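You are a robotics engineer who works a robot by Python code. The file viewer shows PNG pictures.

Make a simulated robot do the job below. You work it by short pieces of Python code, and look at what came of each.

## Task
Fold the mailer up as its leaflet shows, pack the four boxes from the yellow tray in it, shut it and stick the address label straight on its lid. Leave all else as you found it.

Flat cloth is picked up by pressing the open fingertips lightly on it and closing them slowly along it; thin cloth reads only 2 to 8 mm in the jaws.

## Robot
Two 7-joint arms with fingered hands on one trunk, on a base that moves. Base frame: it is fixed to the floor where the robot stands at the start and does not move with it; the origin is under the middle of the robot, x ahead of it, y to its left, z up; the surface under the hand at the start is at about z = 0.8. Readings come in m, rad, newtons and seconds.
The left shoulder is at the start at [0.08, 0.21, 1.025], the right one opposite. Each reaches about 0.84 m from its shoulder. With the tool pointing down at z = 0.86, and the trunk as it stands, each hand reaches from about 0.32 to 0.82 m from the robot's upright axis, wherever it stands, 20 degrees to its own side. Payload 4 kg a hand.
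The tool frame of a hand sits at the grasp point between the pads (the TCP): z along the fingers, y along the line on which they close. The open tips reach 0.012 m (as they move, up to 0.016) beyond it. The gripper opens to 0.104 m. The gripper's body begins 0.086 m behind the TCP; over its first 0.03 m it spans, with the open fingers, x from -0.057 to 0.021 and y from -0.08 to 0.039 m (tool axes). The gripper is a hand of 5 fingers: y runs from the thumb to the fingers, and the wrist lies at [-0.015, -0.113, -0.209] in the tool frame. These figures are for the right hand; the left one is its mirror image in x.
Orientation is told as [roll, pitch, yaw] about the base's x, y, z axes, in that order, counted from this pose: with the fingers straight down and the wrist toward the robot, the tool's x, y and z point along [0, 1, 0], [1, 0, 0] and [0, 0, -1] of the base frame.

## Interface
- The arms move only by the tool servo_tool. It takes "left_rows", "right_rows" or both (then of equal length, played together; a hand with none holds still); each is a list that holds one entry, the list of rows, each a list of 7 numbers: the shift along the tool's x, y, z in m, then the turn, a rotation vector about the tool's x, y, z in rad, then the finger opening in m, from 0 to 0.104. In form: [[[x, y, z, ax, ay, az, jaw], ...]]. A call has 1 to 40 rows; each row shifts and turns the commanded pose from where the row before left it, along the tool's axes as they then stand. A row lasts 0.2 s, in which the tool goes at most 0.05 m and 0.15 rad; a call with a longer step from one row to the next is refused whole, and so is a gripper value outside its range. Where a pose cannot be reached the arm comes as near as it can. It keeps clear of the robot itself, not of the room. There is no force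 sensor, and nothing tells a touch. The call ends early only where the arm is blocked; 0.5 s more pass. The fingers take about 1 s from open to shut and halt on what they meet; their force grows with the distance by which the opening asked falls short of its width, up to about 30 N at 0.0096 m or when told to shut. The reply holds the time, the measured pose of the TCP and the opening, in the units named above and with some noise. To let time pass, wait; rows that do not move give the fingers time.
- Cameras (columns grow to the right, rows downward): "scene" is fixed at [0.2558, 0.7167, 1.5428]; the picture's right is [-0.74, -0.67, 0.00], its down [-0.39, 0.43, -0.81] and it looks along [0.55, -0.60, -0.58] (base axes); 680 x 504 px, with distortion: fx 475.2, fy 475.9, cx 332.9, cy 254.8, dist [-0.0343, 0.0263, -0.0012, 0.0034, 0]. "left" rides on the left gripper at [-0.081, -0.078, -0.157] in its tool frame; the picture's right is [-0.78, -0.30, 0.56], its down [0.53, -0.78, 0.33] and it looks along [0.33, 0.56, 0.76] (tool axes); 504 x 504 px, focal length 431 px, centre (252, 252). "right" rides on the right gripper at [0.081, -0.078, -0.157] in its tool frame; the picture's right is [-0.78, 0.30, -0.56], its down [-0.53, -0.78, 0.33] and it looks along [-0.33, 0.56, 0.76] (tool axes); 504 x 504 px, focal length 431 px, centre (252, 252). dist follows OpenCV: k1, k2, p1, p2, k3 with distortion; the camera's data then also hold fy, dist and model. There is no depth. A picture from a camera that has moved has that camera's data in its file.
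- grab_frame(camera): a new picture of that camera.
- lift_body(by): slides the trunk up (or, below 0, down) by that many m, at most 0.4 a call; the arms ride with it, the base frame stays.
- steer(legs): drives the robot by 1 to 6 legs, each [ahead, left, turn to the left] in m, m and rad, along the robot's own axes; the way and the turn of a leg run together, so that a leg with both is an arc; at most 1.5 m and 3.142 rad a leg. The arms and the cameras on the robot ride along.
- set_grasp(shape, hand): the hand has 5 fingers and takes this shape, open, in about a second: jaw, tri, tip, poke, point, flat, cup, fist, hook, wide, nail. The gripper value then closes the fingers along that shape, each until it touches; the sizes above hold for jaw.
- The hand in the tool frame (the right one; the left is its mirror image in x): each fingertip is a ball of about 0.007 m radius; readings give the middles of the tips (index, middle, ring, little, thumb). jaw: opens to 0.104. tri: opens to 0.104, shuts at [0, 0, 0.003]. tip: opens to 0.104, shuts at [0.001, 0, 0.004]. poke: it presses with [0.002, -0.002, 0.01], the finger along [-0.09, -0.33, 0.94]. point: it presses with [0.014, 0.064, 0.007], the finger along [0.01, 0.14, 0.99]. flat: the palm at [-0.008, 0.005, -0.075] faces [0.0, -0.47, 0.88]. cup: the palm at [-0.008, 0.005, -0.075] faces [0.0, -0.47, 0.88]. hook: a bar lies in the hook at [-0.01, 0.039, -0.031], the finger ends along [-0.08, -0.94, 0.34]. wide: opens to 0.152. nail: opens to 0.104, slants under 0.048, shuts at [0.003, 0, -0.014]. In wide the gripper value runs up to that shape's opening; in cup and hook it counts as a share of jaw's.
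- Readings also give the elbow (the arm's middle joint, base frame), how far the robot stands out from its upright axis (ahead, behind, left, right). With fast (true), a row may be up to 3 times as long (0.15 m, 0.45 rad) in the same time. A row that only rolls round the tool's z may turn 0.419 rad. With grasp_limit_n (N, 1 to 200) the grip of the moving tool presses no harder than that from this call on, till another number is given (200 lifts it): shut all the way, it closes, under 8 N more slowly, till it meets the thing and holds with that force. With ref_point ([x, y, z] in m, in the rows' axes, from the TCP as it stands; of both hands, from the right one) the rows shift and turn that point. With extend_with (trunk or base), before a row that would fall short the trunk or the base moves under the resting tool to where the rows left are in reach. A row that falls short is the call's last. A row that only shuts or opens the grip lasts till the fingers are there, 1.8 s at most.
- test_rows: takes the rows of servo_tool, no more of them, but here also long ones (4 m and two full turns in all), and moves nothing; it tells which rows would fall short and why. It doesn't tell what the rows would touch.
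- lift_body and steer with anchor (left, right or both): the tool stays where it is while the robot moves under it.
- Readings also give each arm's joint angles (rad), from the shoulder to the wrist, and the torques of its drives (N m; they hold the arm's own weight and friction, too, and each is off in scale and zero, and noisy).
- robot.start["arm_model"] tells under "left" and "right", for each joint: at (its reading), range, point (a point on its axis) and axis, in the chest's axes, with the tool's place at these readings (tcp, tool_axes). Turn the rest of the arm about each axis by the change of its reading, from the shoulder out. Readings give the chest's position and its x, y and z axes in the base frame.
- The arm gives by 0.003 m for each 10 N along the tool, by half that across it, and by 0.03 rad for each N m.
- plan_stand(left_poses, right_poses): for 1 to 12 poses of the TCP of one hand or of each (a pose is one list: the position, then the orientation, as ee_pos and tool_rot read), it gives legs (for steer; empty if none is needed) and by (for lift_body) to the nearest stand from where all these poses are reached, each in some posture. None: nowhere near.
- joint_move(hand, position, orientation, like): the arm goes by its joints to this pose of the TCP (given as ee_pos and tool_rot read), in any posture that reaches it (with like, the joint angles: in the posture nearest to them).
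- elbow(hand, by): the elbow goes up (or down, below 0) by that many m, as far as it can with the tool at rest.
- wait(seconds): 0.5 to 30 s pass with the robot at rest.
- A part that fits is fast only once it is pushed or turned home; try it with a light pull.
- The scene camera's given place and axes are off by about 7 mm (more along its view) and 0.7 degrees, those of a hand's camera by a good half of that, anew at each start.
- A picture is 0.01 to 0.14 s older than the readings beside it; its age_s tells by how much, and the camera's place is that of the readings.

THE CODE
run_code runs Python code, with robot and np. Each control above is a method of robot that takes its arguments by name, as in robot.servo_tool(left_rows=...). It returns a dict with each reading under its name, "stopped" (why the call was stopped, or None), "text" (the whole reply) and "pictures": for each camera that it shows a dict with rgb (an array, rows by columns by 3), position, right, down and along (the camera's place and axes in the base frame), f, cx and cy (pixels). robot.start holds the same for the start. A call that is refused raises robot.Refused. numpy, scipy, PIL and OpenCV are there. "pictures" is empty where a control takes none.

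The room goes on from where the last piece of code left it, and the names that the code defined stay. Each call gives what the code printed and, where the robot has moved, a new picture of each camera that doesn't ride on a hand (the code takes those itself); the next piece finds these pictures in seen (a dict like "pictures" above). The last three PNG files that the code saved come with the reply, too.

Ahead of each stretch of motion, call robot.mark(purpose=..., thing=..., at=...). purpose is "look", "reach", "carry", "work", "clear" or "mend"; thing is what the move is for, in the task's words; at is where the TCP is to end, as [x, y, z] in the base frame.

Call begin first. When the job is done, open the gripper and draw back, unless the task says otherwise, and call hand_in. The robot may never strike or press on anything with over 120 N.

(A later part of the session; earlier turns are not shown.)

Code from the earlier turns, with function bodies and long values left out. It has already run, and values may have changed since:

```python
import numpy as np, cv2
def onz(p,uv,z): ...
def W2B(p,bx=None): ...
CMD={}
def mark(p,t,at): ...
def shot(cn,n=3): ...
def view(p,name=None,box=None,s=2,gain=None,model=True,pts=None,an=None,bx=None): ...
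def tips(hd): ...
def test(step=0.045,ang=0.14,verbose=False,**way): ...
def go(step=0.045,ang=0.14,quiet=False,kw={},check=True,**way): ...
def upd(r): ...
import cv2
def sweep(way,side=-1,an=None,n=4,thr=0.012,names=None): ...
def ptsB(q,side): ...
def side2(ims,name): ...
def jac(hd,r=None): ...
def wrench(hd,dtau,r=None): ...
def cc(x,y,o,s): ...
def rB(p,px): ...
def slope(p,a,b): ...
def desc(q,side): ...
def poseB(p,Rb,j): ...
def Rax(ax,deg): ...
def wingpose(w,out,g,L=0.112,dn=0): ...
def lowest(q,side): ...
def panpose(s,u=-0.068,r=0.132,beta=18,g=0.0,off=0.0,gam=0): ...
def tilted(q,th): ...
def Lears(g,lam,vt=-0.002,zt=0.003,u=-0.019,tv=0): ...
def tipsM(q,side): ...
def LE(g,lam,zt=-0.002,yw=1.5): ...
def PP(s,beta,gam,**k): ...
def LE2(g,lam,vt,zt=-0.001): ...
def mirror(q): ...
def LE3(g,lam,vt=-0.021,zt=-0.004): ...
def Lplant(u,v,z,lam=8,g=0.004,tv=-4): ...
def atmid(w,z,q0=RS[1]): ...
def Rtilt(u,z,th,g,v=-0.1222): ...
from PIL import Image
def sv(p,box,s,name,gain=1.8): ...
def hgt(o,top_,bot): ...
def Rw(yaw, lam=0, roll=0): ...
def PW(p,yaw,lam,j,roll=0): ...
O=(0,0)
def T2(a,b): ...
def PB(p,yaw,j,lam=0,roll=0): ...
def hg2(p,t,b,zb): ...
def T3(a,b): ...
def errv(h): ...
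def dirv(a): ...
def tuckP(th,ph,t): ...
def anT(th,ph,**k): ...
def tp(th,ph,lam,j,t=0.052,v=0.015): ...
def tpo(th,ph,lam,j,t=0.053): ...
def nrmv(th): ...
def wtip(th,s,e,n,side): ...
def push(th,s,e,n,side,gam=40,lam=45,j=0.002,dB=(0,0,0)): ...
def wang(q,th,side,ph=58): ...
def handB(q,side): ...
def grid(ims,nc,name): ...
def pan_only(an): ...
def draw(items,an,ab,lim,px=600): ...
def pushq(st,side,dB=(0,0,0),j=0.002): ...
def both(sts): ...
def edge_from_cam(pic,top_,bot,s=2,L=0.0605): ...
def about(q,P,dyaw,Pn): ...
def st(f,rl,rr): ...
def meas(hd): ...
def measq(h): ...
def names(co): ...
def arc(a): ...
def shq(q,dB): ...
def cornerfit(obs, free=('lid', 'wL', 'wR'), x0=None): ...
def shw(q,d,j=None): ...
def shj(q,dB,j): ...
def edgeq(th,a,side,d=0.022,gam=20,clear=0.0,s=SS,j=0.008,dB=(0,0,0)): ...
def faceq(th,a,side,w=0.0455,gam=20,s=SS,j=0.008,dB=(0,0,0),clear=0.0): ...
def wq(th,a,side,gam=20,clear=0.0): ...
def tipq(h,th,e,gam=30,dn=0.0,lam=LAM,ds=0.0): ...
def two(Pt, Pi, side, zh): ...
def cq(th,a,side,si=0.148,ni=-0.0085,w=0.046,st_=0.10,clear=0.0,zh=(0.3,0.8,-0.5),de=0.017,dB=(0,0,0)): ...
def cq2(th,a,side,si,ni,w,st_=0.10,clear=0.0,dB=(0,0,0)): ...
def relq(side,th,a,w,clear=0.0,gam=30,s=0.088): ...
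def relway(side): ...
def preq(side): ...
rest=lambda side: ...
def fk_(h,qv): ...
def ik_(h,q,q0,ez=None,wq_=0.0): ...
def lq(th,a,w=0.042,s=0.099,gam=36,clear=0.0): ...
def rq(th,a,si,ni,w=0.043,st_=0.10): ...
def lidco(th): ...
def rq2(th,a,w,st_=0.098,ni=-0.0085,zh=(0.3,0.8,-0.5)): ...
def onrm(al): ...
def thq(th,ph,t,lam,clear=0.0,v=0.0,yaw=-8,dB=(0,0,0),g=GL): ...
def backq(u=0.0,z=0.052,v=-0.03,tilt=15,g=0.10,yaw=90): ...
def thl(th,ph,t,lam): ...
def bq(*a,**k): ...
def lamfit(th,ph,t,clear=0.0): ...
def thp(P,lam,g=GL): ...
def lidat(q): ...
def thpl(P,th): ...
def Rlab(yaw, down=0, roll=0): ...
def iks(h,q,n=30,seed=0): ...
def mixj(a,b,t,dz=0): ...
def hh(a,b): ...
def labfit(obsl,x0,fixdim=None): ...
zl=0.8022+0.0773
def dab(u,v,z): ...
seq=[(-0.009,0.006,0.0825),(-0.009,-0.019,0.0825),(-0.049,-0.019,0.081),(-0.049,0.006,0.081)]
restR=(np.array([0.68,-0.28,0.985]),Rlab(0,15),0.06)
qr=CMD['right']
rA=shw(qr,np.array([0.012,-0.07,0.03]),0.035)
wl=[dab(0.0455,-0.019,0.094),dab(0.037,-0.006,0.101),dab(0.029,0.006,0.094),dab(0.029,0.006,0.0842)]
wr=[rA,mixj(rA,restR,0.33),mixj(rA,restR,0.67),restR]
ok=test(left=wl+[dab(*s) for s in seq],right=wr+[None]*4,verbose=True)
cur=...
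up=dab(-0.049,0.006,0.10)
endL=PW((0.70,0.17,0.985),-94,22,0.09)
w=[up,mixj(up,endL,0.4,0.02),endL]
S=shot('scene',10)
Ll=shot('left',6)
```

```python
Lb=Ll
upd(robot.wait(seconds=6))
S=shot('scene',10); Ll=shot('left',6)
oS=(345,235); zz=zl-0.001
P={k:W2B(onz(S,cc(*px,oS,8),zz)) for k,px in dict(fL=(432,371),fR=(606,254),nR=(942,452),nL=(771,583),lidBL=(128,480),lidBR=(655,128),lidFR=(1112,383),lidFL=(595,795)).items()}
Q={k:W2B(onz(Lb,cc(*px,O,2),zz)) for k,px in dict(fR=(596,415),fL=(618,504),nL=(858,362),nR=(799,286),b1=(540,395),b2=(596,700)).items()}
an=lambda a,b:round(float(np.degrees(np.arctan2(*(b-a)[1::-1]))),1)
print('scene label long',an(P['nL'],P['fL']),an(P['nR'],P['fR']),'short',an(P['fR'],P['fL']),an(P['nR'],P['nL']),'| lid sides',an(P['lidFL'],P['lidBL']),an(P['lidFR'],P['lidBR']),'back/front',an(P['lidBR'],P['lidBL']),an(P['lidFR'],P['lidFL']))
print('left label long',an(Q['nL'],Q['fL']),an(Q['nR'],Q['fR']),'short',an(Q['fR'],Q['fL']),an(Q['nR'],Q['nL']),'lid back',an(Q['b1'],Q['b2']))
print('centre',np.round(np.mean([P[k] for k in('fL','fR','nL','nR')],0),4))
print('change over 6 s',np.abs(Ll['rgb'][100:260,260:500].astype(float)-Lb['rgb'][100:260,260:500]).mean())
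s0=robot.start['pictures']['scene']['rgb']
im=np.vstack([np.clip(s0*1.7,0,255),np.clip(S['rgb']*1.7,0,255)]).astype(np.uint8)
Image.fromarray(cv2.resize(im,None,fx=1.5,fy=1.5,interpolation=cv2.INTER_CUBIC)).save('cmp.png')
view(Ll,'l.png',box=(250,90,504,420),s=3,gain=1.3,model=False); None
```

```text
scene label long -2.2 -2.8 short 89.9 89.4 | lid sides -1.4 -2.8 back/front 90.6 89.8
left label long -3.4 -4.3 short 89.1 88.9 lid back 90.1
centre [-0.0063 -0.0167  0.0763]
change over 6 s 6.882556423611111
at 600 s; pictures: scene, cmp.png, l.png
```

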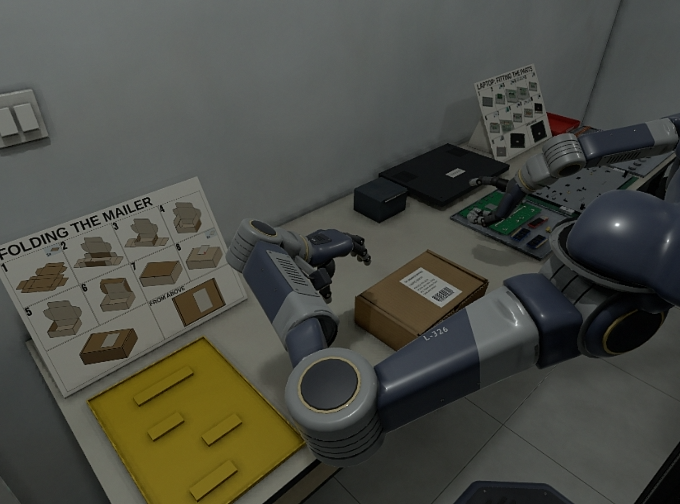

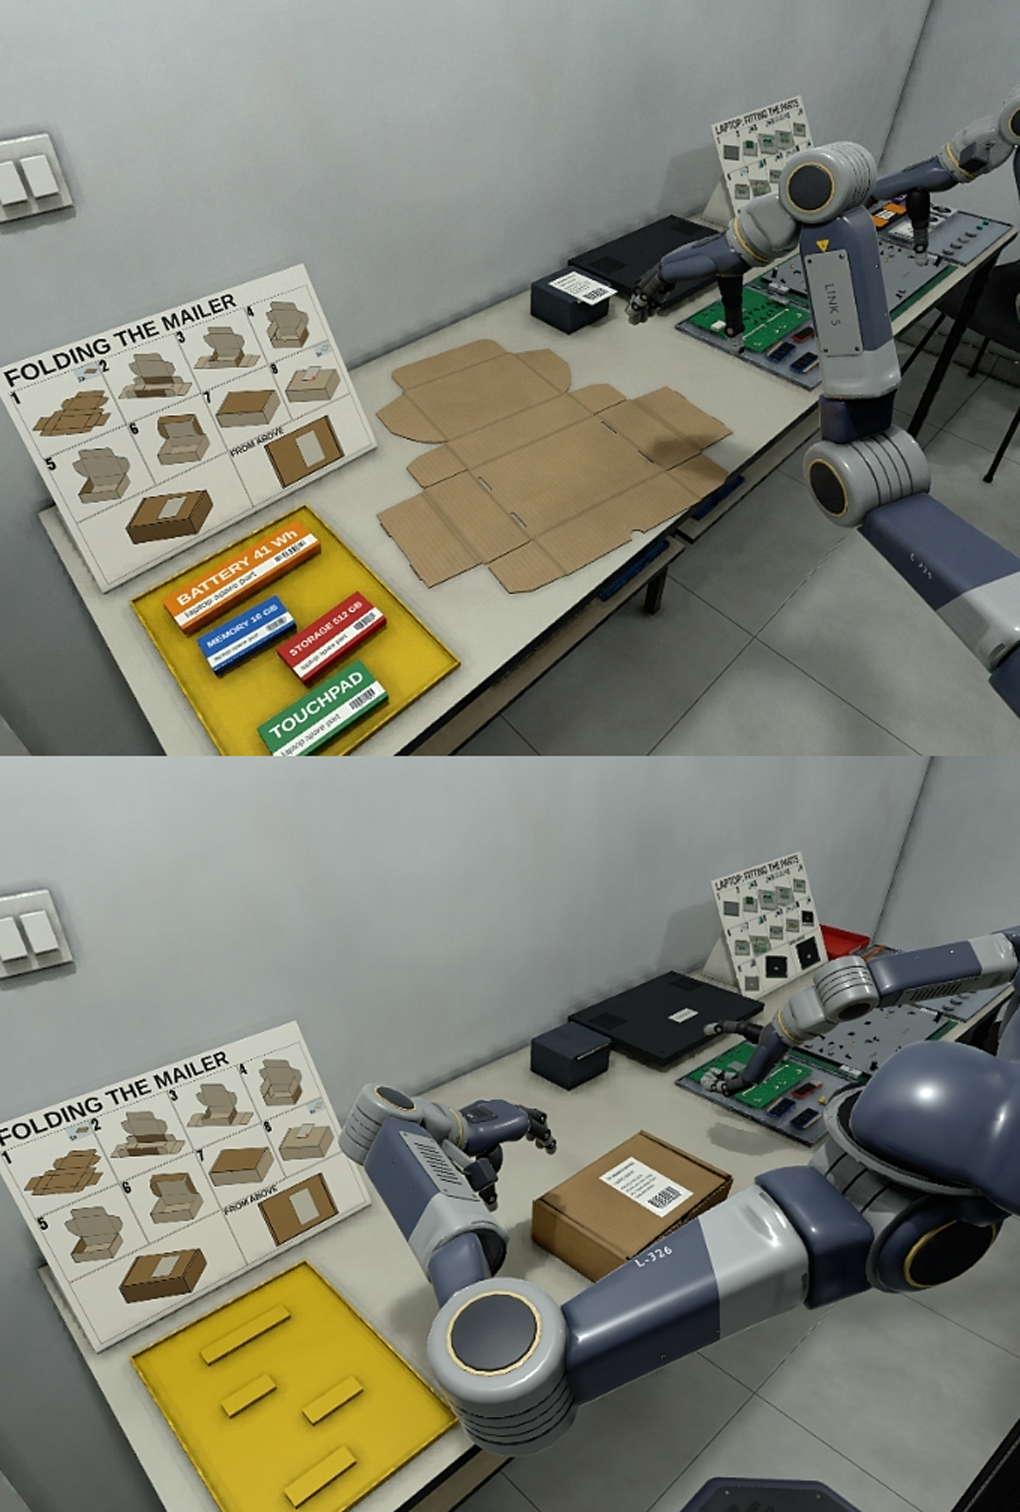

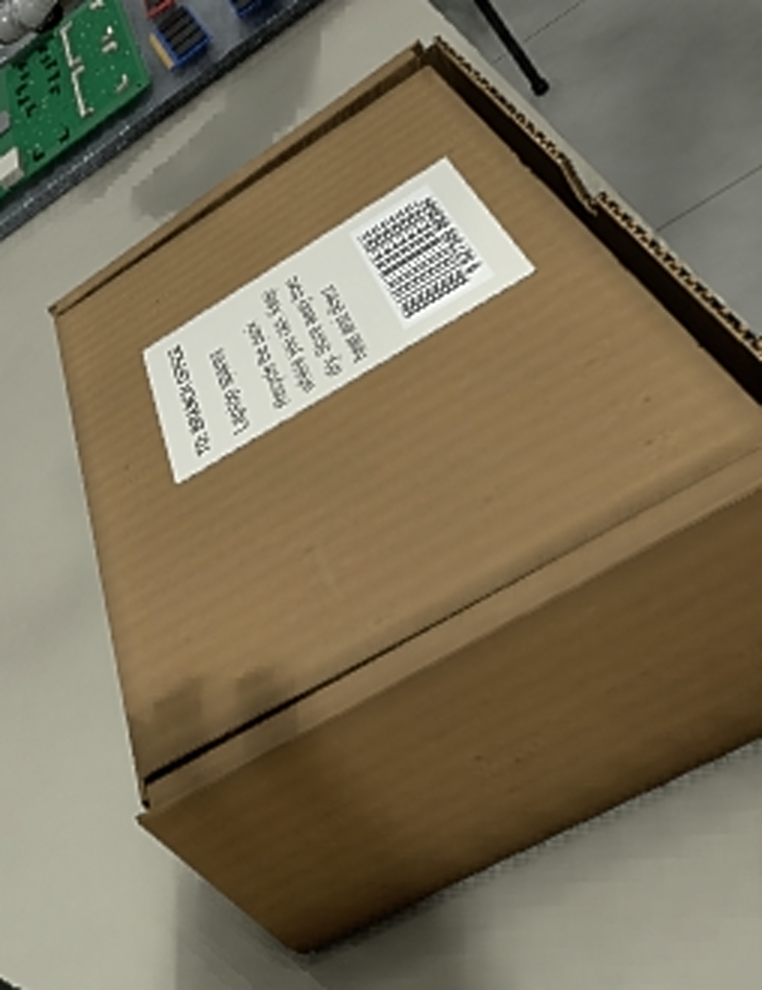

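Request:
hand_in()

```text
Handed in.
```

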